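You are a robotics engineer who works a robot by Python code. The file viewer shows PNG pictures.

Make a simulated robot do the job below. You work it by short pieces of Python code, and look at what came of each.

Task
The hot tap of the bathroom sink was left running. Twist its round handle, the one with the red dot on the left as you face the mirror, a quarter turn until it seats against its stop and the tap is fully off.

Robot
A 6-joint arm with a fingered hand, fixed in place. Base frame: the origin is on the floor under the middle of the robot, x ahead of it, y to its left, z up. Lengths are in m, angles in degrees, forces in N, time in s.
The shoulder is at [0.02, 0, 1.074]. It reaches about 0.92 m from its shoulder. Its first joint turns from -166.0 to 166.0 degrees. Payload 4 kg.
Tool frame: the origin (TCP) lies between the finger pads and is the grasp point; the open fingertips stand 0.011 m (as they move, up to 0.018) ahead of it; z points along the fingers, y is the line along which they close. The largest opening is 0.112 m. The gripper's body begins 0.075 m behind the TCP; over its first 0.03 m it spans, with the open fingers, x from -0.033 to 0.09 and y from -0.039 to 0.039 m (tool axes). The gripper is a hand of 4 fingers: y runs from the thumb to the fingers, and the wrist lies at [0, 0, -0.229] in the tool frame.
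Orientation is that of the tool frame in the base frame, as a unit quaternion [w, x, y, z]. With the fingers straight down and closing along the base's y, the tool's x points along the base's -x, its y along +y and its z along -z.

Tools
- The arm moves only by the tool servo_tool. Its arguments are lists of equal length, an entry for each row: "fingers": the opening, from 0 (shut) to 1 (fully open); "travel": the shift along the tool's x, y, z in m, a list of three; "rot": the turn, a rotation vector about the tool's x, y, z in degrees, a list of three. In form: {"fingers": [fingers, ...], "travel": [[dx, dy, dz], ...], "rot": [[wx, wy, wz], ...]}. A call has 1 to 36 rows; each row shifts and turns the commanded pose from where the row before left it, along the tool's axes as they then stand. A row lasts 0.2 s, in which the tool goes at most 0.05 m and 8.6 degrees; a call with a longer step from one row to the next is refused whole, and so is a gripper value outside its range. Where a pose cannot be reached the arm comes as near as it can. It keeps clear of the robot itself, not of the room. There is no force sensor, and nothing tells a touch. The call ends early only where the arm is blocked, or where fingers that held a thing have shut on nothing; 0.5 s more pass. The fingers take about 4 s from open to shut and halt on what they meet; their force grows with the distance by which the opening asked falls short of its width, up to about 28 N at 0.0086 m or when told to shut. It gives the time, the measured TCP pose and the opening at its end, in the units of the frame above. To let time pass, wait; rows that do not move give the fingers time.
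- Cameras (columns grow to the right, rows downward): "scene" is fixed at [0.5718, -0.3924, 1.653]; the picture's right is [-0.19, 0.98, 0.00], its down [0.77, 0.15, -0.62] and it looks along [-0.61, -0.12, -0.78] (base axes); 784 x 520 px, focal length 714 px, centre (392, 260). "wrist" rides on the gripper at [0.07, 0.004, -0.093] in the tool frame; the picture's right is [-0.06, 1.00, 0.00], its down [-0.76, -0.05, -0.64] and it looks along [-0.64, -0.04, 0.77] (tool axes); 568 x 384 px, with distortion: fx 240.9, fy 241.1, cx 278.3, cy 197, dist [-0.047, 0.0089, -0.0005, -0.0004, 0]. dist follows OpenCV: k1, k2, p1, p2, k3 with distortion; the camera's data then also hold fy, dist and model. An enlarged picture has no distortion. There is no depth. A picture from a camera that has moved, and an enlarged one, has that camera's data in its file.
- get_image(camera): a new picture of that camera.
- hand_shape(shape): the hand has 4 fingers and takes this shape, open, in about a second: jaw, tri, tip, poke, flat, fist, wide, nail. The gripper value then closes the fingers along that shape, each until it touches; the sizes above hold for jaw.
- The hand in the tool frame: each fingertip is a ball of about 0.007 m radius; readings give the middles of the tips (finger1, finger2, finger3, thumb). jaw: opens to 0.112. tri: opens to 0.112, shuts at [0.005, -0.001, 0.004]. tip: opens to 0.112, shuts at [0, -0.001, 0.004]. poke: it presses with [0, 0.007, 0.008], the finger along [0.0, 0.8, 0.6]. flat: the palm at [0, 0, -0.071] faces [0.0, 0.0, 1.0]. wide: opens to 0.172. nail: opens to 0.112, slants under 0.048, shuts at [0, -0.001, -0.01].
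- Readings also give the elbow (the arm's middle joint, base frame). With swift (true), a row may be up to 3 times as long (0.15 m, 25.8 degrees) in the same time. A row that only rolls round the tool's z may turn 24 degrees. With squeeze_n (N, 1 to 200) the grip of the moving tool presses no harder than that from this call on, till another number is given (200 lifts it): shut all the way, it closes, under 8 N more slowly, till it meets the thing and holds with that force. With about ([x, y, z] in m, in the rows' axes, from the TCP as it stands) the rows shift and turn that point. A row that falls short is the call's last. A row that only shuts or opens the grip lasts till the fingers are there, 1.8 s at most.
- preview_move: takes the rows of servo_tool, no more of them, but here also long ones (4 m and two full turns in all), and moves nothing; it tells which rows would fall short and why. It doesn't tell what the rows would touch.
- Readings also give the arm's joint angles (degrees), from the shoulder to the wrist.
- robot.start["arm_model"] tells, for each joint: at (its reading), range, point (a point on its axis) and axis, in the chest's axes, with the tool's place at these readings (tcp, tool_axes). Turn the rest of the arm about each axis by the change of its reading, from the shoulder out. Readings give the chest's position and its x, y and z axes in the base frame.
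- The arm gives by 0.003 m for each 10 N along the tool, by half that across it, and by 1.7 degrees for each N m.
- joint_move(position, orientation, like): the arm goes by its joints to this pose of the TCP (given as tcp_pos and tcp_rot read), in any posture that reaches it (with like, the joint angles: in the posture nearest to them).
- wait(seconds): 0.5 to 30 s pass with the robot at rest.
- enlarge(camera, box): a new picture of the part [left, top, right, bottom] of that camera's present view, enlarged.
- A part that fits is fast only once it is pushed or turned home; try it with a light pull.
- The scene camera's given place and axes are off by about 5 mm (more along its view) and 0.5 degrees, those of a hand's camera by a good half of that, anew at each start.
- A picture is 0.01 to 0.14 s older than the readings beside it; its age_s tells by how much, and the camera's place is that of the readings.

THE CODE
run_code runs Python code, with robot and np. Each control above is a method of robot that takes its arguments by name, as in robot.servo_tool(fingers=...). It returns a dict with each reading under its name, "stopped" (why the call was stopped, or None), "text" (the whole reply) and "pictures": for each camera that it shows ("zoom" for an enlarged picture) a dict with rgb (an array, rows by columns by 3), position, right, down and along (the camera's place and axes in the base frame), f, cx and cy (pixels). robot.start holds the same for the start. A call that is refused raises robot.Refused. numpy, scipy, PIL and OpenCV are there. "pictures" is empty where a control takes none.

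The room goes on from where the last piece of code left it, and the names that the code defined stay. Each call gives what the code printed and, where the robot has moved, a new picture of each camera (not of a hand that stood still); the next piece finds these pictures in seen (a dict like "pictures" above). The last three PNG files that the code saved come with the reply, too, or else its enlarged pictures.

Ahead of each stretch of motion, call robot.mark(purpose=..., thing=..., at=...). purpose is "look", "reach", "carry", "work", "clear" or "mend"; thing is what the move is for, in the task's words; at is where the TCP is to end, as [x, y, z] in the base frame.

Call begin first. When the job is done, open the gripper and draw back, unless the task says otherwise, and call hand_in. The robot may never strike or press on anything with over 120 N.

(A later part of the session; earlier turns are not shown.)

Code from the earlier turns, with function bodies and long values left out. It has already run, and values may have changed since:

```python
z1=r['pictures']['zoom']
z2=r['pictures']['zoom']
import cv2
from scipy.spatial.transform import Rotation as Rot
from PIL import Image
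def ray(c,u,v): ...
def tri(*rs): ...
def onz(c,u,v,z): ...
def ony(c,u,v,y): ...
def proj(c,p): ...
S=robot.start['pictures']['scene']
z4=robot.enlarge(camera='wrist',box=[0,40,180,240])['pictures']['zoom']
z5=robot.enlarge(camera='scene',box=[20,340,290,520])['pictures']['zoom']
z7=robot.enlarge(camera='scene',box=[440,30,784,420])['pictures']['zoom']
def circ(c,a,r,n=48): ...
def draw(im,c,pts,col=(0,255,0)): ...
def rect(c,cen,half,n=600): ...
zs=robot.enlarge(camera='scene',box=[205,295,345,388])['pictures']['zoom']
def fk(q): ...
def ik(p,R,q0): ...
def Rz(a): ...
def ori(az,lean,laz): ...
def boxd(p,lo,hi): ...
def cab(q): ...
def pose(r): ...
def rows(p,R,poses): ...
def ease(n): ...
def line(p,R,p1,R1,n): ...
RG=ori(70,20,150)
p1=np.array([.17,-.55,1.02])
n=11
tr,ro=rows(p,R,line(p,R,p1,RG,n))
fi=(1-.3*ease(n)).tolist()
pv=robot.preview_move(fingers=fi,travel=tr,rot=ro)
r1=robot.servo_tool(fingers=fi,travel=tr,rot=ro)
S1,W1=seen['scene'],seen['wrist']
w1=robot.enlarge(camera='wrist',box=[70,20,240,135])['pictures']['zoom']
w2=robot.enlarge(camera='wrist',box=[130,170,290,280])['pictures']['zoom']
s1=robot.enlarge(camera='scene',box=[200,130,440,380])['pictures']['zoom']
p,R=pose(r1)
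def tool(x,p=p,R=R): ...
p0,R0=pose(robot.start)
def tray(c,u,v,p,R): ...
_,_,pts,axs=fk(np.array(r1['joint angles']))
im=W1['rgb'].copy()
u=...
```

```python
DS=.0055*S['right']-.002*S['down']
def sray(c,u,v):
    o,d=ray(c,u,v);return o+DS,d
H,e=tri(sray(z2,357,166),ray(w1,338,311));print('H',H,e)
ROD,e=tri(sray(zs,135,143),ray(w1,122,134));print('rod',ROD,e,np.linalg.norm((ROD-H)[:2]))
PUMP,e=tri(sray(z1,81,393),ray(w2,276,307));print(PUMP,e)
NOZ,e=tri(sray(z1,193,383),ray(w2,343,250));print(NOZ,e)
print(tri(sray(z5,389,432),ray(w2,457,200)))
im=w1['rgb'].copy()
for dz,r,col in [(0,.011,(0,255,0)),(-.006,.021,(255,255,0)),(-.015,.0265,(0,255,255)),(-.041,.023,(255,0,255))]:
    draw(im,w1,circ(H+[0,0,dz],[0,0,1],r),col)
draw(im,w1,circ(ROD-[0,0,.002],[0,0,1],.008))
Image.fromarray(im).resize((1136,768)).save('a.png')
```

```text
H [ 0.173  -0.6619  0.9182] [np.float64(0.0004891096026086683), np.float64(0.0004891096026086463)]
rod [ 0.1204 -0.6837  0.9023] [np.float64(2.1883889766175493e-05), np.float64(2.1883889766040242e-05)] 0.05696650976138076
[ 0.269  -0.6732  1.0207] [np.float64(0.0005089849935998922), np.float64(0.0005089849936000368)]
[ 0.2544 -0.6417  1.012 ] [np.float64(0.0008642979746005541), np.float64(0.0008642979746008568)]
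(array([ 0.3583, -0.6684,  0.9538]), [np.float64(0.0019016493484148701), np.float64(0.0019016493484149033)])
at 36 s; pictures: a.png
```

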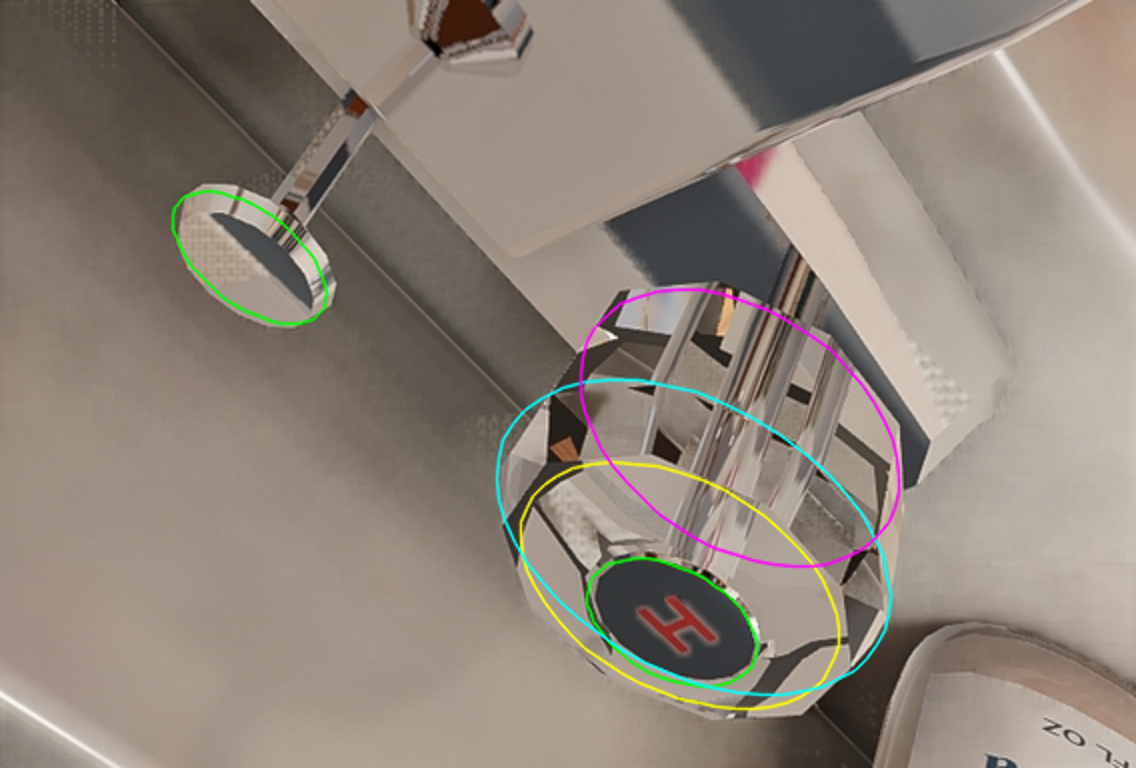

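```python
for px in [(130,62),(100,62),(60,73),(30,85),(2,97),(195,135),(150,167),(110,183),(70,192),(35,192)]:
    print(px,ony(z4,*px,-.673))
w3=robot.enlarge(camera='wrist',box=[140,100,320,235])['pictures']['zoom']
def ell(z,a,b,c=(.270,-.673)):
    t=np.linspace(0,2*np.pi,60);return np.c_[c[0]+a*np.cos(t),c[1]+b*np.sin(t),np.full(60,z)]
def sc(c):
    c=dict(c);c['position']=c['position']+DS;return c
for nm,c in [('a',w3),('b',z4),('c',sc(z5))]:
    im=c['rgb'].copy()
    for z,a,b in [(.84,.032,.02),(.88,.036,.022),(.92,.036,.022),(.95,.033,.021)]:
        draw(im,c,ell(z,a,b))
    Image.fromarray(im).save(nm+'.png')
```

```text
(130, 62) [ 0.2381 -0.673   0.8412]
(100, 62) [ 0.2329 -0.673   0.8671]
(60, 73) [ 0.2329 -0.673   0.9024]
(30, 85) [ 0.2348 -0.673   0.9271]
(2, 97) [ 0.2368 -0.673   0.9482]
(195, 135) [ 0.3056 -0.673   0.8207]
(150, 167) [ 0.3103 -0.673   0.8852]
(110, 183) [ 0.3065 -0.673   0.925 ]
(70, 192) [ 0.2995 -0.673   0.9549]
(35, 192) [ 0.2903 -0.673   0.9738]
at 41 s; pictures: a.png, b.png, c.png
```

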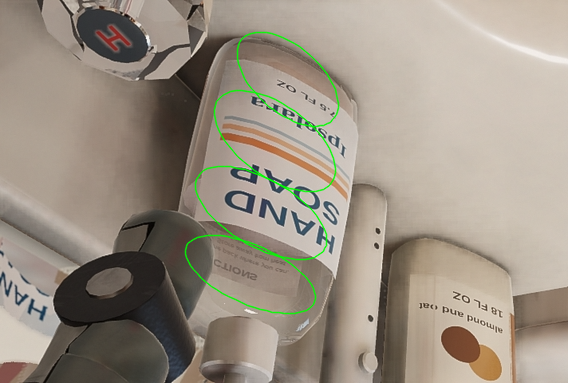

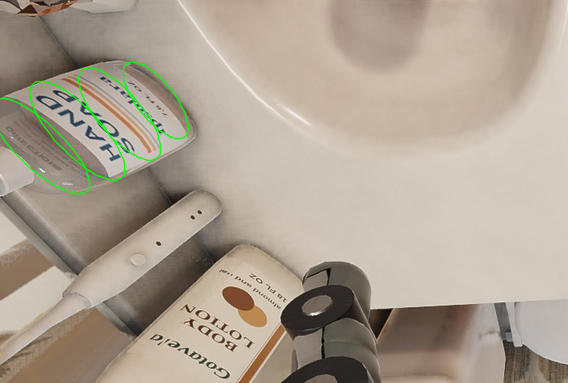

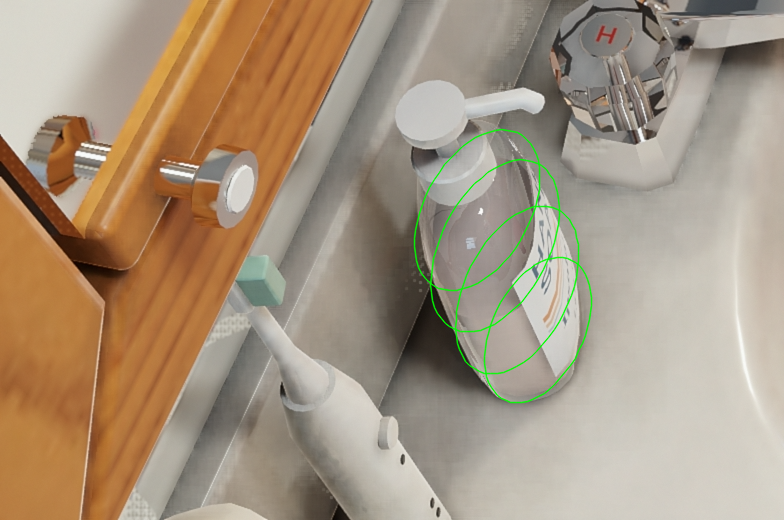

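```python
H=np.array([.174,-.663,.917])
def hand(yt,closed):
    B=[]
    for x,s in [(.019,1),(0,1),(-.019,1),(0,-1)]:
        y=np.sqrt(yt**2-x**2) if closed else yt
        dip=np.interp(y,[.02,.033,.045,.062],[.034,.044,.052,.058]);pip=np.interp(y,[.02,.033,.045,.062],[.043,.048,.051,.049])
        K=np.array([[x,s*(y+.001),.004,.008],[x,s*dip,-.02,.009],[x,s*pip,-.047,.010],[x,s*.028,-.08,.011]])
        for a,b in zip(K[:-1],K[1:]):
            B+= [a+(b-a)*t for t in np.linspace(0,1,4)]
    B+=[[0,0,-.1,.042],[0,0,-.14,.035],[0,0,-.18,.04],[-.042,-.003,-.09,.012],[-.042,-.003,-.115,.012],[.075,.004,-.098,.018]]
    return np.array(B)
def clear(p,R,yt,closed):
    B=hand(yt,closed);X=p+B[:,:3]@R.T;r=B[:,3]
    soap=np.vstack([ell(z,np.interp(z,[.87,.92,.95,.975],[.037,.036,.032,.02]),.021,(.270,-.675)) for z in np.arange(.87,.98,.005)])
    noz=np.array([PUMP+(NOZ-PUMP)*t for t in np.linspace(0,1,8)])
    sp=np.array([[x,y,np.interp(y,[-.671,-.645,-.613,-.583,-.553],[.882,.884,.893,.902,.905])] for x in np.linspace(.105,.138,12) for y in np.linspace(-.671,-.553,40)])
    D=lambda Y:(np.linalg.norm(X[:,None]-Y[None],axis=-1).min(1)-r).min()
    hd=np.vstack([circ(H+[0,0,dz],[0,0,1],np.interp(dz,[-.042,-.017,-.005,0],[.023,.0265,.0225,.011])) for dz in np.linspace(-.042,0,22)]+[H[None]])
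    return dict(soap=D(soap),noz=min(D(noz)-.004,D(PUMP[None]-[0,0,.005])-.014),spout=D(sp),rod=D(circ(ROD-[0,0,.002],[0,0,1],.008)),
      splash=min((boxd(X,[-1,-1,0],[1,-.722,.945])-r).min(),(X[:,1]+.74-r).min()),handle=D(hd))
def grasp(R,dz=-.021): return H+[0,0,dz]-R@np.array([0,0,.004])
res=[]
for az in (70,80,90,95,100):
  for lean in (15,20):
    for laz in (140,150,160,170):
        R0_=ori(az,lean,laz);m={};q=np.array([77,50,0,60,0,60,-150.])
        for t,yt,cl in [(0,.042,0)]+[(t,.033,1) for t in (0,20,40,60,70,80,95)]+[(95,.040,0)]:
            R_=Rz(-t)@R0_;c=clear(grasp(R_),R_,yt,cl)
            if not cl:
                q,e=ik(grasp(R_),R_,q);c['cab']=cab(q)
                if t==0:j7=q[6]
            for k,v in c.items():m[k]=min(m.get(k,1),v)
        m.pop('handle')
        tz=[round(1000*(R0_@np.array(v))[2]) for v in ([.019,.027,0],[0,.033,0],[-.019,.027,0],[0,-.033,0])]
        print(az,lean,laz,{k:round(v*1000) for k,v in m.items()},round(j7),tz)
```

```text
70 15 140 {'soap': -2, 'noz': 17, 'spout': 7, 'rod': 7, 'splash': 7, 'cab': 14} -140 [-7, -3, 2, 3]
70 15 150 {'soap': 0, 'noz': 21, 'spout': 6, 'rod': 6, 'splash': 6, 'cab': 13} -137 [-6, -1, 4, 1]
70 15 160 {'soap': 1, 'noz': 25, 'spout': 4, 'rod': 5, 'splash': 5, 'cab': 7} -132 [-5, 0, 5, 0]
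70 15 170 {'soap': 2, 'noz': 29, 'spout': 2, 'rod': 4, 'splash': 4, 'cab': 6} -126 [-4, 1, 6, -1]
70 20 140 {'soap': -4, 'noz': 12, 'spout': 8, 'rod': 7, 'splash': 9, 'cab': 24} -140 [-9, -4, 3, 4]
70 20 150 {'soap': -2, 'noz': 17, 'spout': 6, 'rod': 6, 'splash': 7, 'cab': 21} -136 [-8, -2, 5, 2]
70 20 160 {'soap': 1, 'noz': 23, 'spout': 4, 'rod': 4, 'splash': 6, 'cab': 15} -131 [-6, 0, 6, 0]
70 20 170 {'soap': 3, 'noz': 29, 'spout': 2, 'rod': 3, 'splash': 4, 'cab': 13} -123 [-5, 2, 8, -2]
80 15 140 {'soap': -2, 'noz': 17, 'spout': 9, 'rod': 8, 'splash': 5, 'cab': 14} -150 [-8, -4, 1, 4]
80 15 150 {'soap': -1, 'noz': 21, 'spout': 8, 'rod': 7, 'splash': 4, 'cab': 13} -147 [-7, -3, 2, 3]
80 15 160 {'soap': 2, 'noz': 25, 'spout': 6, 'rod': 5, 'splash': 3, 'cab': 7} -142 [-6, -1, 4, 1]
80 15 170 {'soap': 3, 'noz': 29, 'spout': 5, 'rod': 5, 'splash': 2, 'cab': 6} -136 [-5, 0, 5, 0]
80 20 140 {'soap': -4, 'noz': 12, 'spout': 11, 'rod': 8, 'splash': 7, 'cab': 24} -150 [-10, -6, 1, 6]
80 20 150 {'soap': -1, 'noz': 17, 'spout': 9, 'rod': 7, 'splash': 5, 'cab': 21} -146 [-9, -4, 3, 4]
80 20 160 {'soap': 1, 'noz': 23, 'spout': 7, 'rod': 6, 'splash': 4, 'cab': 15} -141 [-8, -2, 5, 2]
80 20 170 {'soap': 3, 'noz': 29, 'spout': 5, 'rod': 5, 'splash': 2, 'cab': 13} -133 [-6, 0, 6, 0]
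90 15 140 {'soap': -4, 'noz': 17, 'spout': 8, 'rod': 8, 'splash': 5, 'cab': 14} -160 [-8, -5, -1, 5]
90 15 150 {'soap': -2, 'noz': 21, 'spout': 8, 'rod': 8, 'splash': 4, 'cab': 13} -157 [-8, -4, 1, 4]
90 15 160 {'soap': 0, 'noz': 25, 'spout': 8, 'rod': 7, 'splash': 2, 'cab': 7} -152 [-7, -3, 2, 3]
90 15 170 {'soap': 2, 'noz': 29, 'spout': 7, 'rod': 5, 'splash': 1, 'cab': 6} -146 [-6, -1, 4, 1]
90 20 140 {'soap': -6, 'noz': 12, 'spout': 6, 'rod': 9, 'splash': 7, 'cab': 24} -160 [-11, -7, -1, 7]
90 20 150 {'soap': -5, 'noz': 17, 'spout': 6, 'rod': 8, 'splash': 5, 'cab': 21} -156 [-10, -6, 1, 6]
90 20 160 {'soap': -1, 'noz': 23, 'spout': 7, 'rod': 7, 'splash': 3, 'cab': 15} -151 [-9, -4, 3, 4]
90 20 170 {'soap': 2, 'noz': 29, 'spout': 7, 'rod': 6, 'splash': 2, 'cab': 13} -143 [-8, -2, 5, 2]
95 15 140 {'soap': -6, 'noz': 17, 'spout': 4, 'rod': 8, 'splash': 5, 'cab': 14} -165 [-8, -6, -1, 6]
95 15 150 {'soap': -4, 'noz': 21, 'spout': 4, 'rod': 8, 'splash': 4, 'cab': 13} -162 [-8, -5, 0, 5]
95 15 160 {'soap': -1, 'noz': 25, 'spout': 4, 'rod': 7, 'splash': 3, 'cab': 7} -157 [-7, -4, 2, 4]
95 15 170 {'soap': 1, 'noz': 29, 'spout': 5, 'rod': 6, 'splash': 1, 'cab': 6} -151 [-7, -2, 3, 2]
95 20 140 {'soap': -8, 'noz': 12, 'spout': 3, 'rod': 9, 'splash': 7, 'cab': 24} -165 [-11, -8, -2, 8]
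95 20 150 {'soap': -5, 'noz': 17, 'spout': 3, 'rod': 8, 'splash': 5, 'cab': 21} -161 [-11, -6, 0, 6]
95 20 160 {'soap': -2, 'noz': 23, 'spout': 3, 'rod': 8, 'splash': 3, 'cab': 15} -156 [-10, -5, 2, 5]
95 20 170 {'soap': 0, 'noz': 29, 'spout': 4, 'rod': 6, 'splash': 2, 'cab': 13} -148 [-9, -3, 4, 3]
100 15 140 {'soap': -6, 'noz': 17, 'spout': 1, 'rod': 7, 'splash': 6, 'cab': 14} -170 [-9, -7, -2, 7]
100 15 150 {'soap': -4, 'noz': 21, 'spout': 1, 'rod': 6, 'splash': 4, 'cab': 13} -167 [-8, -5, -1, 5]
100 15 160 {'soap': -2, 'noz': 25, 'spout': 1, 'rod': 6, 'splash': 3, 'cab': 7} -162 [-8, -4, 1, 4]
100 15 170 {'soap': 0, 'noz': 29, 'spout': 1, 'rod': 6, 'splash': 2, 'cab': 6} -156 [-7, -3, 2, 3]
100 20 140 {'soap': -8, 'noz': 12, 'spout': -1, 'rod': 9, 'splash': 8, 'cab': 24} -170 [-11, -9, -3, 9]
100 20 150 {'soap': -5, 'noz': 17, 'spout': -1, 'rod': 8, 'splash': 6, 'cab': 21} -166 [-11, -7, -1, 7]
100 20 160 {'soap': -2, 'noz': 23, 'spout': 0, 'rod': 7, 'splash': 4, 'cab': 15} -161 [-10, -6, 1, 6]
100 20 170 {'soap': -1, 'noz': 29, 'spout': 1, 'rod': 6, 'splash': 2, 'cab': 13} -153 [-9, -4, 3, 4]
at 41 s; pictures: none, as the robot has not moved
```

```python
def poly(dz,r,a0,Hc):
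    t=np.radians(a0+36*np.arange(11));return np.c_[Hc[0]+r*np.cos(t),Hc[1]+r*np.sin(t),np.full(11,Hc[2]+dz)]
ims=[]
for c,px in [(sc(z2),(357,166)),(w1,(338,311))]:
    Hc=onz(c,*px,H[2]);im=rect(c,Hc-[0,0,.005],.035)
    for a in range(0,360,36):
        cv2.circle(im,(int(300-.0225/.035*300*np.cos(np.radians(a))),int(300+.0225/.035*300*np.sin(np.radians(a)))),4,(0,255,0),-1)
    ims.append(im)
Image.fromarray(np.hstack(ims)).save('a.png')
def hand(yt,closed):
    B=[]
    for x,s in [(.019,1),(0,1),(-.019,1),(0,-1)]:
        y=np.sqrt(yt**2-x**2) if closed else yt
        dip=np.interp(y,[.02,.033,.045,.062],[.034,.044,.052,.058]);pip=np.interp(y,[.02,.033,.045,.062],[.043,.048,.051,.049])
        K=np.array([[x,s*(y+.001),.004,.008],[x,s*dip,-.02,.0075],[x,s*pip,-.047,.0075],[x,s*.028,-.08,.009]])
        for a,b in zip(K[:-1],K[1:]):
            B+= [a+(b-a)*t for t in np.linspace(0,1,4)]
        for k in K[1:3]:
            B+=[k+[.003,0,0,0],k-[.003,0,0,0]]
    B+=[[0,0,-.1,.042],[0,0,-.14,.035],[0,0,-.18,.04],[-.042,-.003,-.09,.012],[-.042,-.003,-.115,.012],[.075,.004,-.098,.018]]
    return np.array(B)
for az in (54,72,81,90):
  for lean in (20,25):
    for laz in (150,160,170):
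        R0_=ori(az,lean,laz);m={};q=np.array([77,50,0,60,0,60,-150.]);so=[]
        for t,yt,cl in [(0,.042,0)]+[(t,.033,1) for t in (0,20,40,60,70,80,95)]+[(95,.038,0)]:
            R_=Rz(-t)@R0_;c=clear(grasp(R_),R_,yt,cl);so.append(round(1000*c['soap']))
            if not cl:
                q,e=ik(grasp(R_),R_,q);c['cab']=cab(q)
            for k,v in c.items():m[k]=min(m.get(k,1),v)
        m.pop('handle')
        print(az,lean,laz,{k:round(v*1000) for k,v in m.items()},so)
```

```text
54 20 150 {'soap': -3, 'noz': 17, 'spout': 2, 'rod': 5, 'splash': 12, 'cab': 21} [28, 28, 21, 14, 12, 10, 7, 1, -3]
54 20 160 {'soap': 0, 'noz': 23, 'spout': 1, 'rod': 3, 'splash': 12, 'cab': 15} [28, 28, 21, 16, 14, 12, 10, 3, 0]
54 20 170 {'soap': 1, 'noz': 29, 'spout': 0, 'rod': 2, 'splash': 11, 'cab': 13} [29, 28, 21, 18, 16, 14, 12, 7, 1]
54 25 150 {'soap': -3, 'noz': 15, 'spout': 2, 'rod': 4, 'splash': 13, 'cab': 31} [29, 28, 21, 16, 13, 10, 7, 0, -3]
54 25 160 {'soap': -1, 'noz': 22, 'spout': 0, 'rod': 2, 'splash': 12, 'cab': 24} [29, 29, 22, 19, 15, 12, 10, 4, -1]
54 25 170 {'soap': 1, 'noz': 29, 'spout': -1, 'rod': 0, 'splash': 11, 'cab': 21} [30, 29, 23, 21, 17, 15, 13, 8, 1]
72 20 150 {'soap': 1, 'noz': 17, 'spout': 7, 'rod': 7, 'splash': 8, 'cab': 21} [42, 36, 26, 18, 11, 8, 8, 2, 1]
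72 20 160 {'soap': 4, 'noz': 23, 'spout': 5, 'rod': 6, 'splash': 6, 'cab': 15} [42, 36, 26, 20, 13, 12, 10, 5, 4]
72 20 170 {'soap': 6, 'noz': 29, 'spout': 2, 'rod': 4, 'splash': 4, 'cab': 13} [43, 37, 27, 21, 15, 15, 12, 9, 6]
72 25 150 {'soap': 0, 'noz': 15, 'spout': 7, 'rod': 7, 'splash': 9, 'cab': 31} [42, 37, 26, 20, 11, 9, 7, 2, 0]
72 25 160 {'soap': 4, 'noz': 22, 'spout': 5, 'rod': 5, 'splash': 7, 'cab': 24} [43, 37, 27, 21, 14, 13, 11, 5, 4]
72 25 170 {'soap': 6, 'noz': 29, 'spout': 2, 'rod': 3, 'splash': 5, 'cab': 21} [43, 37, 27, 21, 16, 16, 13, 9, 6]
81 20 150 {'soap': 2, 'noz': 17, 'spout': 9, 'rod': 8, 'splash': 6, 'cab': 21} [49, 41, 30, 22, 11, 9, 5, 3, 2]
81 20 160 {'soap': 4, 'noz': 23, 'spout': 7, 'rod': 6, 'splash': 5, 'cab': 15} [49, 41, 30, 22, 13, 11, 8, 6, 4]
81 20 170 {'soap': 6, 'noz': 29, 'spout': 5, 'rod': 5, 'splash': 3, 'cab': 13} [50, 42, 31, 22, 15, 13, 12, 9, 6]
81 25 150 {'soap': -1, 'noz': 15, 'spout': 10, 'rod': 8, 'splash': 8, 'cab': 31} [49, 41, 30, 22, 12, 9, 5, 2, -1]
81 25 160 {'soap': 3, 'noz': 22, 'spout': 8, 'rod': 7, 'splash': 6, 'cab': 24} [50, 42, 31, 22, 15, 11, 9, 6, 3]
81 25 170 {'soap': 6, 'noz': 29, 'spout': 5, 'rod': 5, 'splash': 3, 'cab': 21} [50, 42, 31, 23, 17, 14, 14, 9, 6]
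90 20 150 {'soap': -2, 'noz': 17, 'spout': 6, 'rod': 8, 'splash': 6, 'cab': 21} [55, 46, 34, 24, 14, 10, 5, 2, -2]
90 20 160 {'soap': 1, 'noz': 23, 'spout': 7, 'rod': 8, 'splash': 5, 'cab': 15} [56, 46, 35, 25, 16, 11, 8, 5, 1]
90 20 170 {'soap': 5, 'noz': 29, 'spout': 7, 'rod': 6, 'splash': 3, 'cab': 13} [56, 47, 35, 25, 17, 13, 11, 8, 5]
90 25 150 {'soap': -4, 'noz': 15, 'spout': 3, 'rod': 9, 'splash': 8, 'cab': 31} [55, 46, 34, 25, 16, 10, 6, 0, -4]
90 25 160 {'soap': 0, 'noz': 22, 'spout': 4, 'rod': 8, 'splash': 5, 'cab': 24} [56, 47, 35, 25, 17, 12, 9, 4, 0]
90 25 170 {'soap': 4, 'noz': 29, 'spout': 6, 'rod': 6, 'splash': 3, 'cab': 21} [57, 47, 36, 26, 19, 14, 12, 8, 4]
at 41 s; pictures: a.png
```

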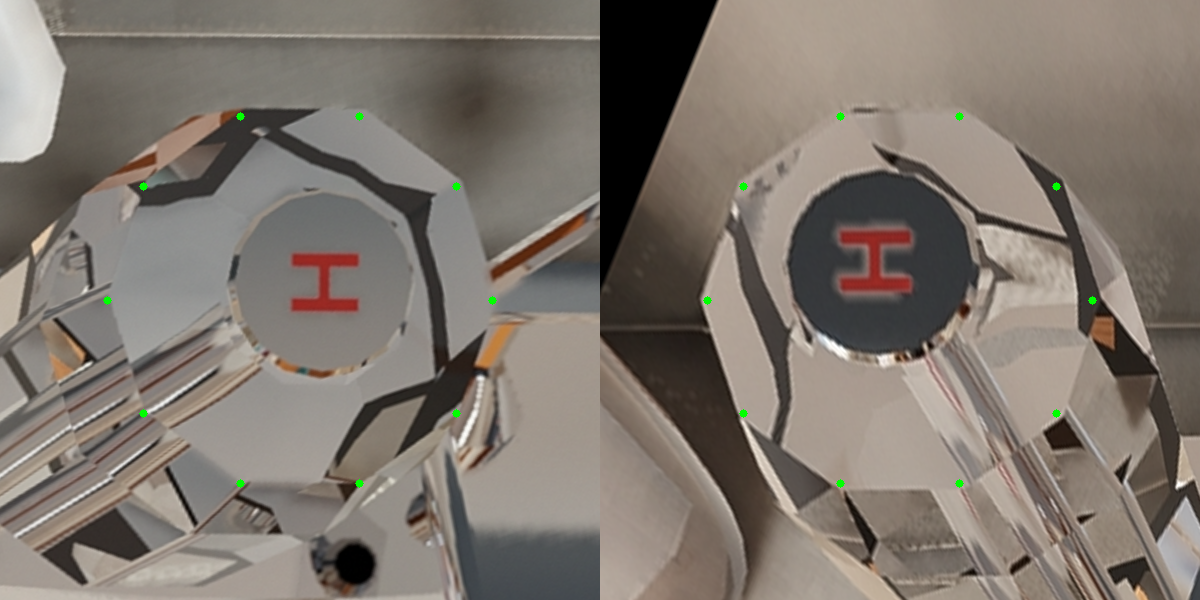

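```python
RG=ori(84,22,166);PG=grasp(RG)
def check(poses,yts,q):
    for (pp,RR),yt in zip(poses,yts):
        q,e=ik(pp,RR,q);c=clear(pp,RR,yt,0);c['cab']=cab(q)
        print(pp,{k:round(v*1000) for k,v in c.items()},q.round(0))
    return q
def Rx(a): return Rot.from_euler('x',a,degrees=True).as_matrix()
p,R=pose(r1)
RP=Rx(-14)@RG;PP=PG+[-.003,.006,.040]
A=line(p,R,PP,RP,8);q=check(A,[.044]*8,r1['joint angles'])
print()
B=line(PP,RP,PG,RG,7);q=check(B,[.042]*7,q)
```

```text
[ 0.1717 -0.5561  1.015 ] {'soap': 114, 'noz': 94, 'spout': 103, 'rod': 134, 'splash': 131, 'handle': 103, 'cab': 32} [  84.   36.    0.   89.  -22.   41. -138.]
[ 0.1714 -0.568   1.0061] {'soap': 104, 'noz': 89, 'spout': 90, 'rod': 121, 'splash': 119, 'handle': 91, 'cab': 26} [  84.   37.    0.   88.  -22.   39. -141.]
[ 0.1711 -0.5848  0.9935] {'soap': 92, 'noz': 85, 'spout': 71, 'rod': 105, 'splash': 98, 'handle': 75, 'cab': 23} [  85.   40.    0.   86.  -22.   37. -144.]
[ 0.1707 -0.6041  0.9791] {'soap': 79, 'noz': 86, 'spout': 54, 'rod': 87, 'splash': 75, 'handle': 59, 'cab': 28} [  85.   43.    0.   83.  -22.   35. -148.]
[ 0.1703 -0.6234  0.9646] {'soap': 70, 'noz': 82, 'spout': 40, 'rod': 72, 'splash': 52, 'handle': 46, 'cab': 25} [  86.   46.    0.   80.  -22.   33. -151.]
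[ 0.1699 -0.6402  0.952 ] {'soap': 67, 'noz': 73, 'spout': 30, 'rod': 62, 'splash': 32, 'handle': 37, 'cab': 18} [  86.   49.    0.   78.  -23.   32. -154.]
[ 0.1696 -0.6521  0.9431] {'soap': 63, 'noz': 68, 'spout': 25, 'rod': 57, 'splash': 19, 'handle': 25, 'cab': 18} [  86.   51.    0.   75.  -23.   31. -156.]
[ 0.1695 -0.6566  0.9397] {'soap': 60, 'noz': 67, 'spout': 23, 'rod': 56, 'splash': 14, 'handle': 20, 'cab': 18} [  87.   52.    0.   75.  -24.   31. -157.]

[ 0.1697 -0.657   0.9375] {'soap': 58, 'noz': 66, 'spout': 22, 'rod': 53, 'splash': 15, 'handle': 18, 'cab': 17} [  87.   52.    0.   73.  -24.   32. -156.]
[ 0.1701 -0.6578  0.9318] {'soap': 57, 'noz': 64, 'spout': 20, 'rod': 48, 'splash': 14, 'handle': 16, 'cab': 16} [  87.   54.    0.   71.  -25.   35. -155.]
[ 0.1707 -0.659   0.924 ] {'soap': 56, 'noz': 63, 'spout': 17, 'rod': 43, 'splash': 12, 'handle': 13, 'cab': 15} [  87.   56.    0.   67.  -27.   39. -152.]
[ 0.1714 -0.6603  0.9155] {'soap': 54, 'noz': 62, 'spout': 15, 'rod': 39, 'splash': 9, 'handle': 11, 'cab': 15} [  87.   59.    0.   62.  -29.   43. -149.]
[ 0.172  -0.6614  0.9076] {'soap': 53, 'noz': 62, 'spout': 13, 'rod': 37, 'splash': 6, 'handle': 9, 'cab': 14} [  87.   62.    0.   56.  -32.   48. -146.]
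[ 0.1724 -0.6623  0.9019] {'soap': 52, 'noz': 63, 'spout': 11, 'rod': 35, 'splash': 4, 'handle': 9, 'cab': 15} [  88.   64.    0.   52.  -35.   51. -142.]
[ 0.1725 -0.6626  0.8997] {'soap': 52, 'noz': 64, 'spout': 11, 'rod': 34, 'splash': 4, 'handle': 9, 'cab': 16} [  88.   66.    0.   50.  -36.   53. -141.]
at 41 s; pictures: none, as the robot has not moved
```

```python
RP=Rx(-18)@RG;PP=PG+[-.003,.007,.040]
n=8;tr,ro=rows(p,R,line(p,R,PP,RP,n));fi=(.7-.08*ease(n)).tolist()
print(robot.preview_move(fingers=fi,travel=tr,rot=ro)['text'])
robot.mark(purpose='reach',thing='hot tap handle',at=PG.tolist())
r2=robot.servo_tool(fingers=fi,travel=tr,rot=ro);print(r2['text'])
print(PP,np.degrees(Rot.from_matrix(pose(r2)[1]@RP.T).as_rotvec()))
w4=robot.enlarge(camera='wrist',box=[150,20,400,200])['pictures']['zoom']
s2=robot.enlarge(camera='scene',box=[140,150,400,420])['pictures']['zoom']
```

```text
every row is in reach
fingertips at the last pose, as now bent (base frame): [[0.158, -0.615, 0.913], [0.175, -0.614, 0.921], [0.193, -0.613, 0.928], [0.164, -0.699, 0.955]]
clock: 46.8
tcp_pos: [0.1674, -0.654, 0.942]
tcp_rot: [0.192, 0.02, 0.962, -0.191]
width: 0.0695
shape: jaw
fingertips: [[0.0198, 0.0419, 0.0048], [-0.0005, 0.0421, 0.0045], [-0.0187, 0.0427, 0.0037], [0.0001, -0.043, 0.0031]]
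joint angles: [86.4, 49.8, 0.0, 80.0, -21.7, 23.7, -160.5]
elbow: [0.0394, -0.3178, 1.3003]
joints allow a turn about the tool's z of: [330.0, -10.0]
chest position: [0.0003, -0.0013, 1.0746]
chest axes: [[1.0, 0.0, 0.0], [0.0, 1.0, 0.0], [0.0, 0.0, 1.0]]
[ 0.1695 -0.6556  0.9397] [-0.2271  0.1381  0.0979]
at 48 s; pictures: scene, wrist, 025_zoom.png, 026_zoom.png
```

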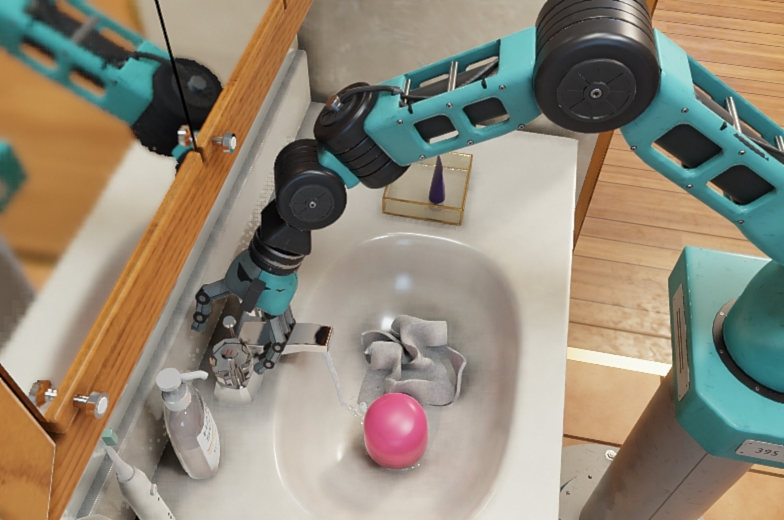

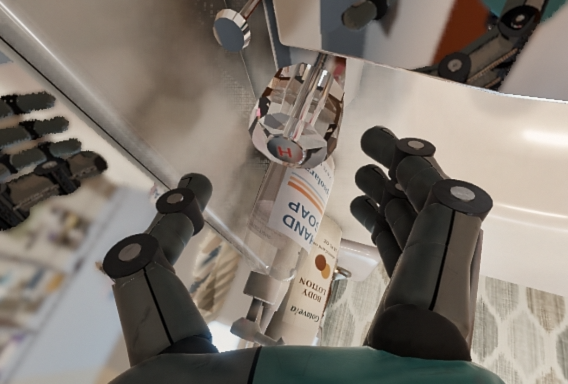

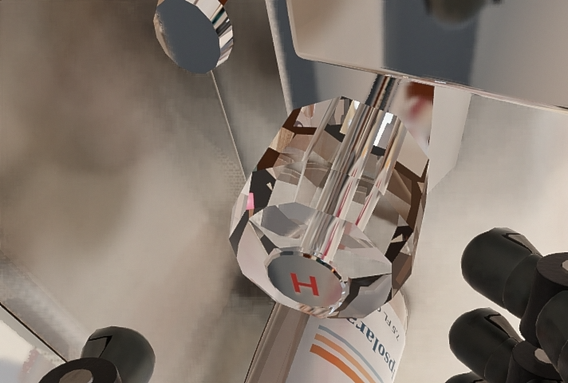

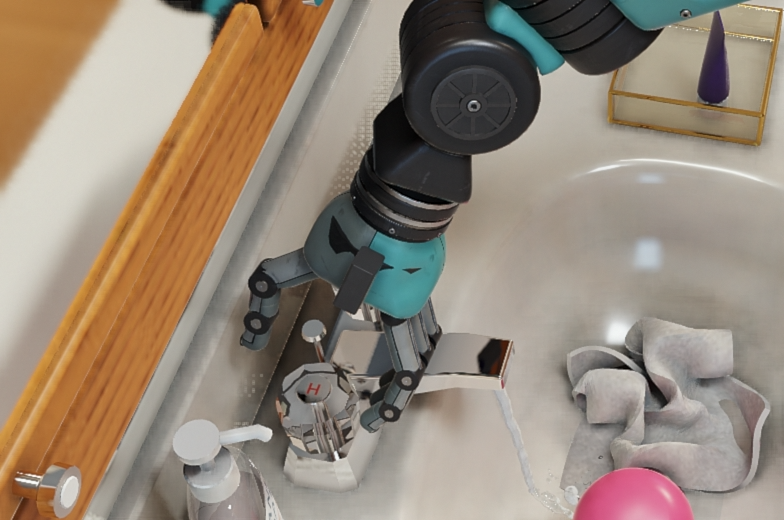

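```python
W2=seen['wrist']
def adv(p,R,tr,ro):
    for t,w in zip(tr,ro):
        p=p+R@np.array(t);R=R@Rot.from_rotvec(np.radians(w)).as_matrix()
    return p,R
pc,Rc=adv(p1,ori(70,20,150),tr,ro);print('cmd',pc,'meas',pose(r2)[0],np.degrees(Rot.from_matrix(pose(r2)[1]@Rc.T).as_rotvec()))
def redc(c,box):
    a=c['rgb'][box[1]:box[3],box[0]:box[2]].astype(float);m=(a[...,0]>a[...,1]+55)&(a[...,0]>a[...,2]+55)
    v,u=np.nonzero(m);return u.mean()+box[0],v.mean()+box[1]
h1=redc(w1,(312,290,365,335));h2=redc(w4,(283,265,328,302));print(h1,h2)
print('H ww',tri(ray(w1,*h1),ray(w4,*h2)),'sw',tri(sray(z2,357,166),ray(w4,*h2)),'all',tri(sray(z2,357,166),ray(w4,*h2),ray(w1,*h1)))
print('rod',tri(ray(w1,122,134),ray(w4,187,35)))
print('pump',tri(ray(w2,276,307),ray(W2,249,334)))
Hn=tri(sray(z2,357,166),ray(w4,*h2),ray(w1,*h1))[0]
im=w4['rgb'].copy()
for dz,r,col in [(-.005,.0225,(255,255,0)),(-.017,.0265,(0,255,255)),(-.042,.022,(255,0,255))]:
    draw(im,w4,poly(dz,r,0,Hn),col)
draw(im,w4,circ(Hn,[0,0,1],.011))
Image.fromarray(im).resize((1136,768)).save('a.png')
print('splash foot',onz(w4,228,120,.838),onz(w1,215,170,.838))
print('splash top',[ony(W2,60,95,y) for y in (-.722,-.725)],[ony(W1,60,125,y) for y in (-.722,-.725)])
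```

```text
cmd [ 0.1672 -0.6542  0.9415] meas [ 0.1674 -0.654   0.942 ] [-0.1334 -0.2188  0.1283]
(np.float64(338.5808580858086), np.float64(311.08910891089107)) (np.float64(304.58677685950414), np.float64(283.94628099173553))
H ww (array([ 0.1718, -0.6586,  0.9194]), [np.float64(0.0010051853967140763), np.float64(0.0010051853967139477)]) sw (array([ 0.1732, -0.6604,  0.9181]), [np.float64(0.001821573154275873), np.float64(0.0018215731542758173)]) all (array([ 0.1731, -0.6605,  0.9183]), [np.float64(0.001641072973735554), np.float64(0.0020065223582129096), np.float64(0.00038667916017156515)])
rod (array([ 0.1191, -0.6792,  0.9055]), [np.float64(0.0010761938170963739), np.float64(0.0010761938170962967)])
pump (array([ 0.2687, -0.6701,  1.0186]), [np.float64(0.0028722538402210815), np.float64(0.0028722538402210394)])
splash foot [ 0.1867 -0.72    0.838 ] [ 0.1547 -0.7279  0.838 ]
splash top [array([ 0.1116, -0.722 ,  0.9539]), array([ 0.1128, -0.725 ,  0.9528])] [array([ 0.1297, -0.722 ,  0.9499]), array([ 0.1303, -0.725 ,  0.948 ])]
at 48 s; pictures: a.png
```

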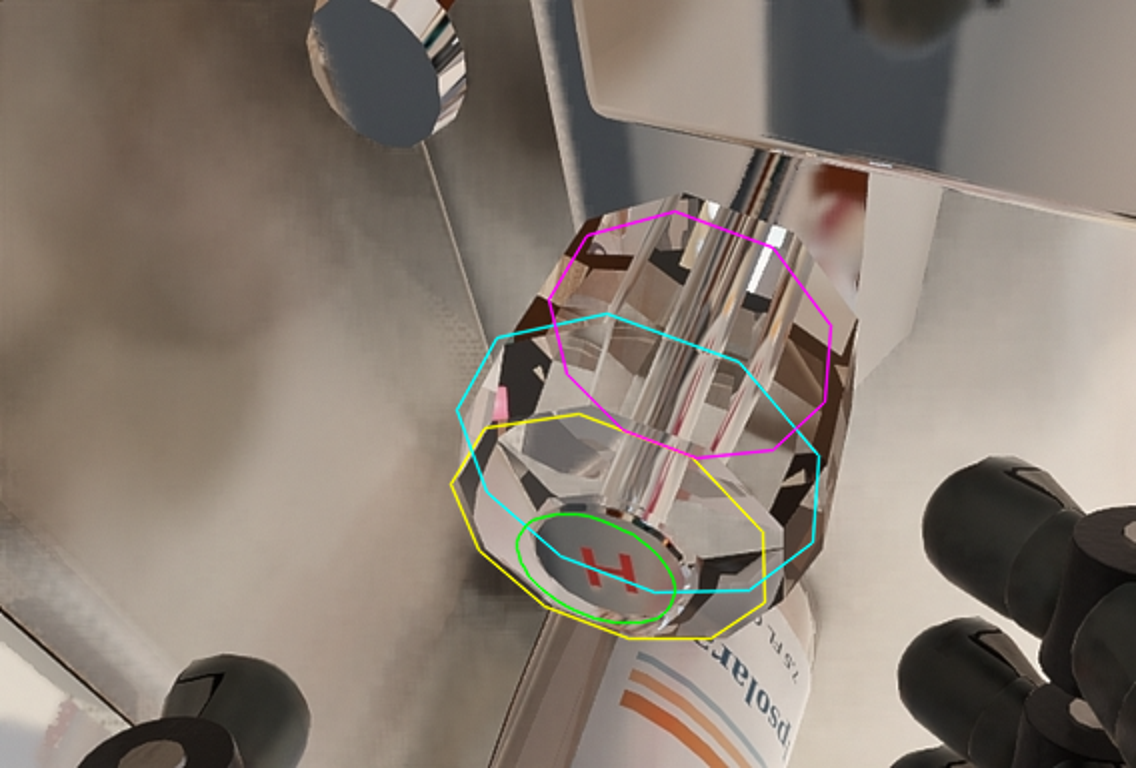

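```python
H=np.array([.1725,-.6595,.9185]);PG=grasp(RG)
n=7;tr,ro=rows(pc,Rc,line(pc,Rc,PG,RG,n));fi=[.62]*n
print(robot.preview_move(fingers=fi,travel=tr,rot=ro)['text'])
robot.mark(purpose='reach',thing='hot tap handle',at=PG.tolist())
r3=robot.servo_tool(fingers=fi,travel=tr,rot=ro);print(r3['text'])
pc,Rc=adv(pc,Rc,tr,ro)
print(pc,np.degrees(Rot.from_matrix(pose(r3)[1]@Rc.T).as_rotvec()))
w5=robot.enlarge(camera='wrist',box=[140,100,440,300])['pictures']['zoom']
s3=robot.enlarge(camera='scene',box=[120,130,400,420])['pictures']['zoom']
```

```text
every row is in reach
fingertips at the last pose, as now bent (base frame): [[0.161, -0.617, 0.887], [0.179, -0.618, 0.894], [0.196, -0.62, 0.901], [0.169, -0.703, 0.9]]
clock: 53.9
tcp_pos: [0.1722, -0.6599, 0.8996]
tcp_rot: [0.187, 0.051, 0.98, -0.035]
width: 0.0695
shape: jaw
fingertips: [[0.0198, 0.0419, 0.0048], [-0.0005, 0.0421, 0.0045], [-0.0187, 0.0427, 0.0037], [0.0001, -0.043, 0.0031]]
joint angles: [87.8, 64.7, 0.0, 51.9, -35.2, 51.5, -141.7]
elbow: [0.0347, -0.3651, 1.2077]
joints allow a turn about the tool's z of: [310.0, -30.0]
chest position: [0.0003, -0.0013, 1.0746]
chest axes: [[1.0, 0.0, 0.0], [0.0, 1.0, 0.0], [0.0, 0.0, 1.0]]
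[ 0.171  -0.6591  0.9012] [0.1508 0.0213 0.0694]
at 55 s; pictures: scene, wrist, 030_zoom.png, 031_zoom.png
```

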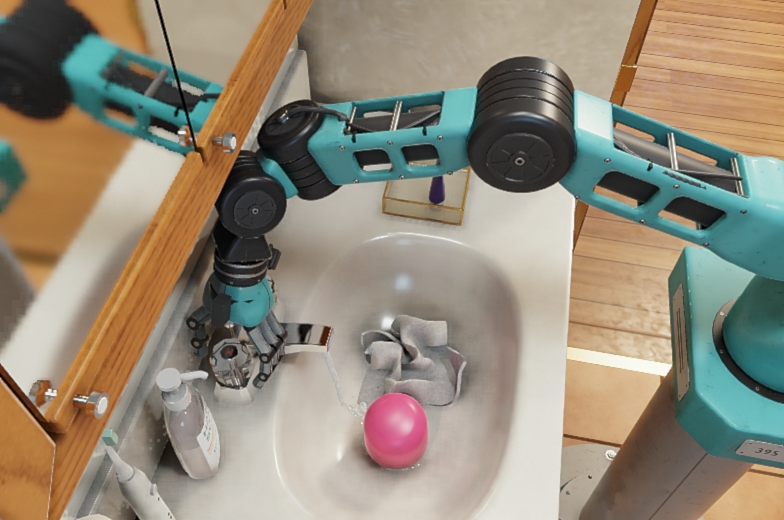

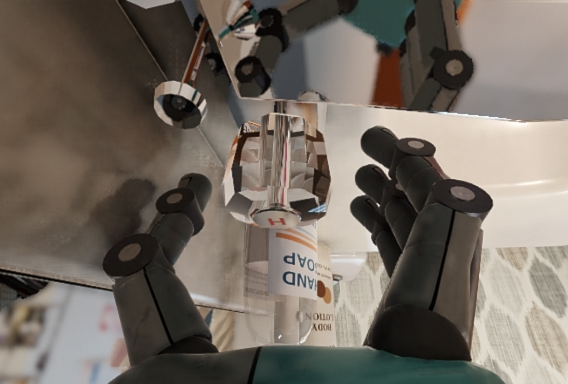

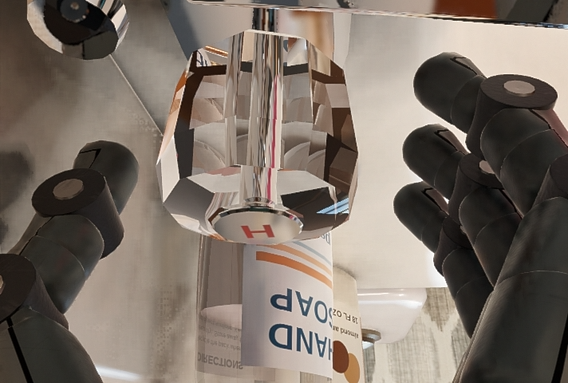

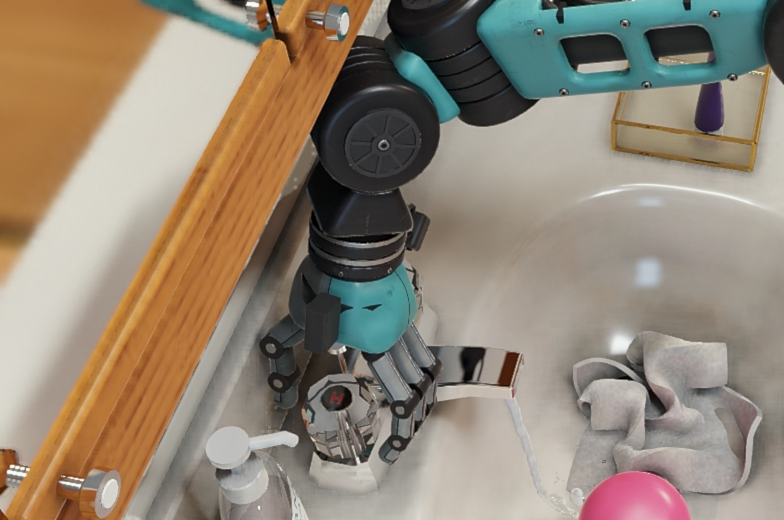

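```python
h3=redc(w5,(238,220,280,243));print(h3,proj(w5,H),tri(ray(w1,*h1),ray(w4,*h2),ray(w5,*h3)))
robot.mark(purpose='reach',thing='hot tap handle',at=PG.tolist())
r4=robot.servo_tool(fingers=[0.0],travel=[[0,0,0]],rot=[[0,0,0]],squeeze_n=15);print(r4['text'])
print(pc,np.degrees(Rot.from_matrix(pose(r4)[1]@Rc.T).as_rotvec()))
w6=robot.enlarge(camera='wrist',box=[140,100,440,300])['pictures']['zoom']
s4=robot.enlarge(camera='scene',box=[160,290,370,430])['pictures']['zoom']
```

```text
(np.float64(257.2289156626506), np.float64(231.10843373493975)) [257.0122 226.6704] (array([ 0.1719, -0.6589,  0.9196]), [np.float64(0.0007432309932503458), np.float64(0.0012706455220311602), np.float64(0.0005375855976613916)])
clock: 57.9
tcp_pos: [0.1723, -0.6598, 0.8993]
tcp_rot: [0.187, 0.051, 0.98, -0.036]
width: 0.0395
shape: jaw
fingertips: [[0.0196, 0.0197, 0.004], [0.0, 0.0256, 0.0037], [-0.019, 0.0201, 0.0045], [0.0004, -0.0331, 0.0031]]
joint angles: [87.8, 64.7, 0.0, 51.8, -35.3, 51.5, -141.6]
elbow: [0.0347, -0.3651, 1.2077]
joints allow a turn about the tool's z of: [310.0, -30.0]
chest position: [0.0003, -0.0013, 1.0746]
chest axes: [[1.0, 0.0, 0.0], [0.0, 1.0, 0.0], [0.0, 0.0, 1.0]]
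[ 0.171  -0.6591  0.9012] [0.0384 0.0272 0.0479]
at 59 s; pictures: scene, wrist, 034_zoom.png, 035_zoom.png
```

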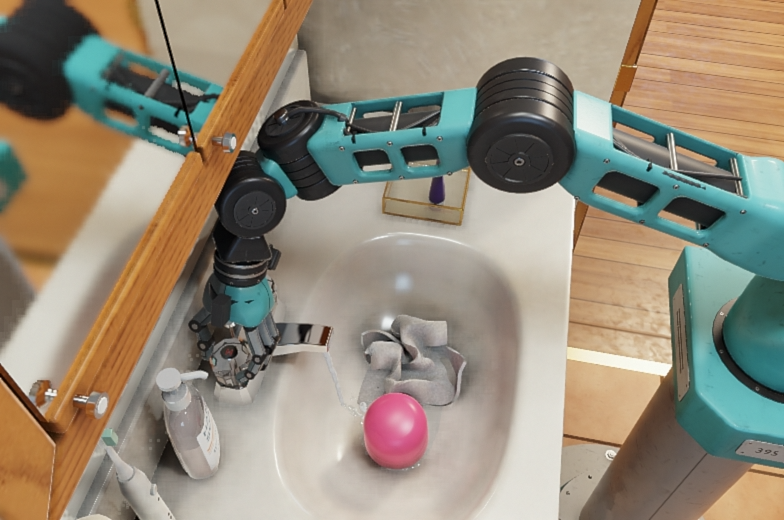

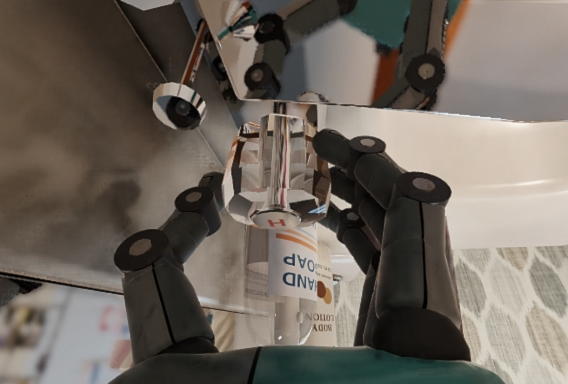

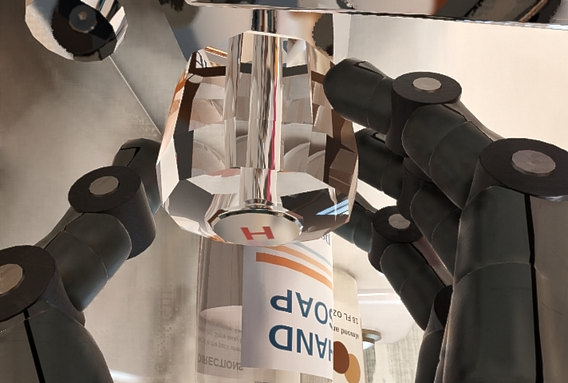

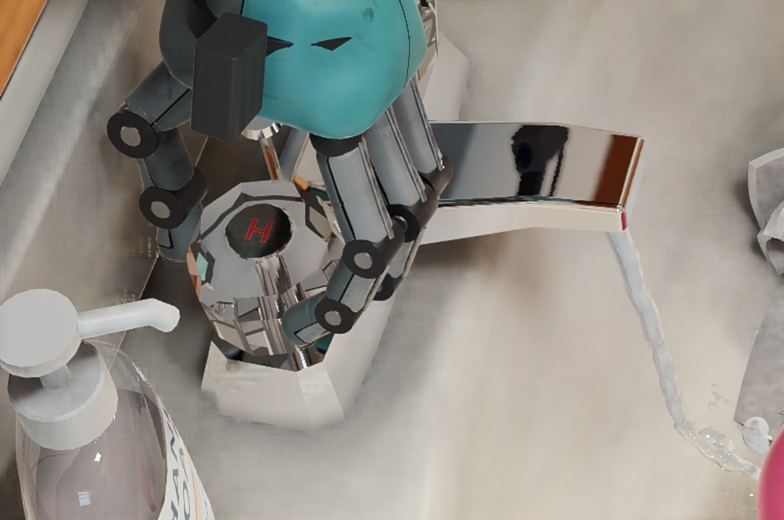

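```python
p3,R3=pose(r3)
im=cv2.resize(w5['rgb'],None,fx=2,fy=2,interpolation=cv2.INTER_CUBIC)
im=(255*(im/255.)**.6).astype(np.uint8)
for t in r3['fingertips']:
    X=p3+R3@np.array(t);u=proj(w5,X);rad=.007*w5['f']/((X-w5['position'])@w5['along']);print(u,rad)
    cv2.circle(im,tuple((2*u).round().astype(int).tolist()),int(2*rad),(0,255,0),1)
Hn=np.array([.1719,-.6589,.9196])
for dz,r,col in [(-.006,.0225,(255,255,0)),(-.017,.0265,(0,255,255)),(-.043,.022,(255,0,255))]:
    q=(2*np.array([proj(w5,x) for x in poly(dz,r,0,Hn)])).round().astype(np.int32);cv2.polylines(im,[q],False,col,1)
Image.fromarray(im).save('a.png')
p4,R4=pose(r4)
T=np.array([p4+R4@np.array(t) for t in r4['fingertips']]);print(T)
print('cam in tool',R3.T@(w5['position']-p3))
```

```text
[427.0523  73.8687] 29.19680086603823
[414.5383 144.2656] 26.06388943619356
[407.2949 196.7993] 23.85388454798694
[101.0085 160.159 ] 25.600007369399332
[[ 0.1579 -0.6389  0.8873]
 [ 0.1765 -0.6347  0.8945]
 [ 0.1938 -0.6419  0.9011]
 [ 0.1693 -0.6929  0.898 ]]
cam in tool [ 0.0702  0.0055 -0.0941]
at 59 s; pictures: a.png
```

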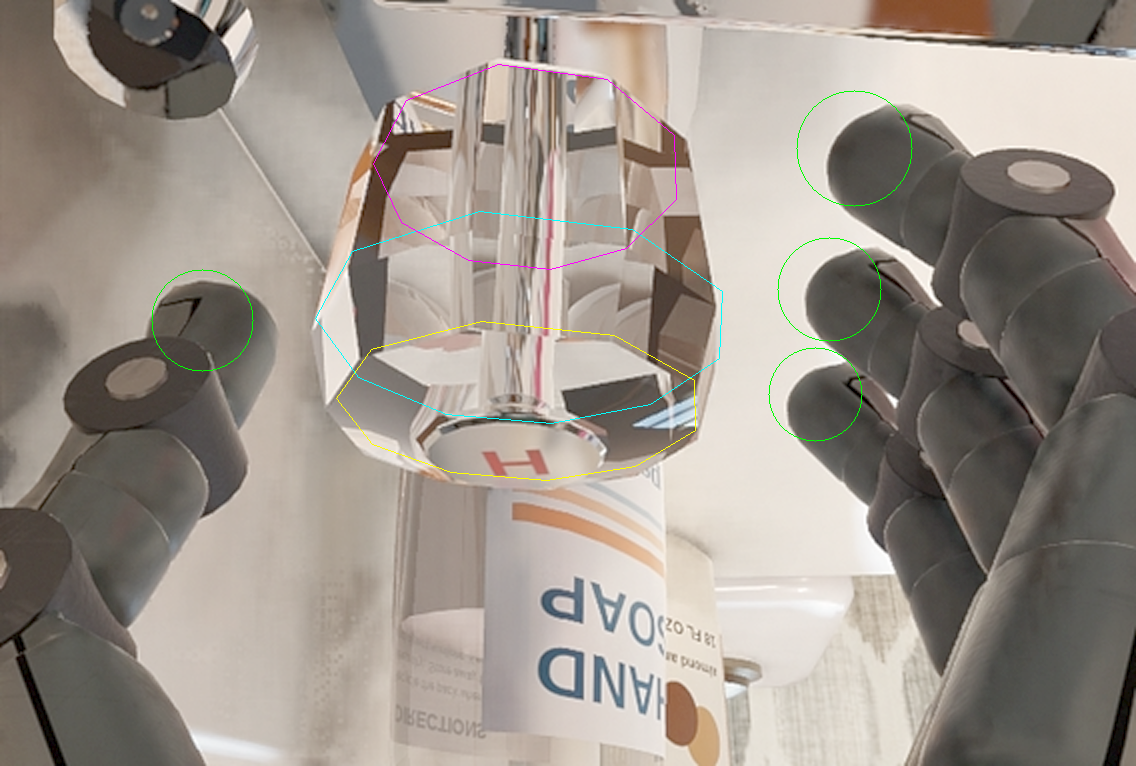

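```python
AXP=np.array([.171,-.662,0]);PG0,RG0=pc.copy(),Rc.copy()
def turn(a): return AXP+Rz(-a)@(PG0-AXP),Rz(-a)@RG0
angs=[2,6,12,19,26,33,40,45]
tr,ro=rows(pc,Rc,[turn(a) for a in angs+[52,60,68,76,84,90,95]])
print(robot.preview_move(fingers=[0]*len(tr),travel=tr,rot=ro)['text'])
tr,ro=rows(pc,Rc,[turn(a) for a in angs])
robot.mark(purpose='work',thing='hot tap handle',at=turn(93)[0].tolist())
r5=robot.servo_tool(fingers=[0]*len(tr),travel=tr,rot=ro);print(r5['text'])
pc,Rc=adv(pc,Rc,tr,ro)
print(pc,np.degrees(Rot.from_matrix(pose(r5)[1]@Rc.T).as_rotvec()))
w7=robot.enlarge(camera='wrist',box=[140,100,440,300])['pictures']['zoom']
s5=robot.enlarge(camera='scene',box=[160,290,370,430])['pictures']['zoom']
```

```text
every row is in reach
fingertips at the last pose, as now bent (base frame): [[0.197, -0.651, 0.889], [0.2, -0.669, 0.895], [0.19, -0.685, 0.903], [0.142, -0.657, 0.899]]
clock: 65.3
tcp_pos: [0.1746, -0.6609, 0.8997]
tcp_rot: [0.162, 0.42, 0.887, -0.106]
width: 0.039
shape: jaw
fingertips: [[0.0196, 0.0197, 0.004], [0.0, 0.0256, 0.0037], [-0.018, 0.0187, 0.0038], [0.0004, -0.0331, 0.0031]]
joint angles: [80.7, 54.6, 0.0, 73.9, -9.4, 30.4, -113.6]
elbow: [0.0732, -0.3341, 1.2686]
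joints allow a turn about the tool's z of: [280.0, -50.0]
chest position: [0.0003, -0.0014, 1.0746]
chest axes: [[1.0, -0.0001, 0.0], [0.0001, 1.0, 0.0001], [0.0, -0.0001, 1.0]]
[ 0.1731 -0.66    0.9012] [-0.2447 -0.2103  0.3347]
at 66 s; pictures: scene, wrist, 039_zoom.png, 040_zoom.png
```

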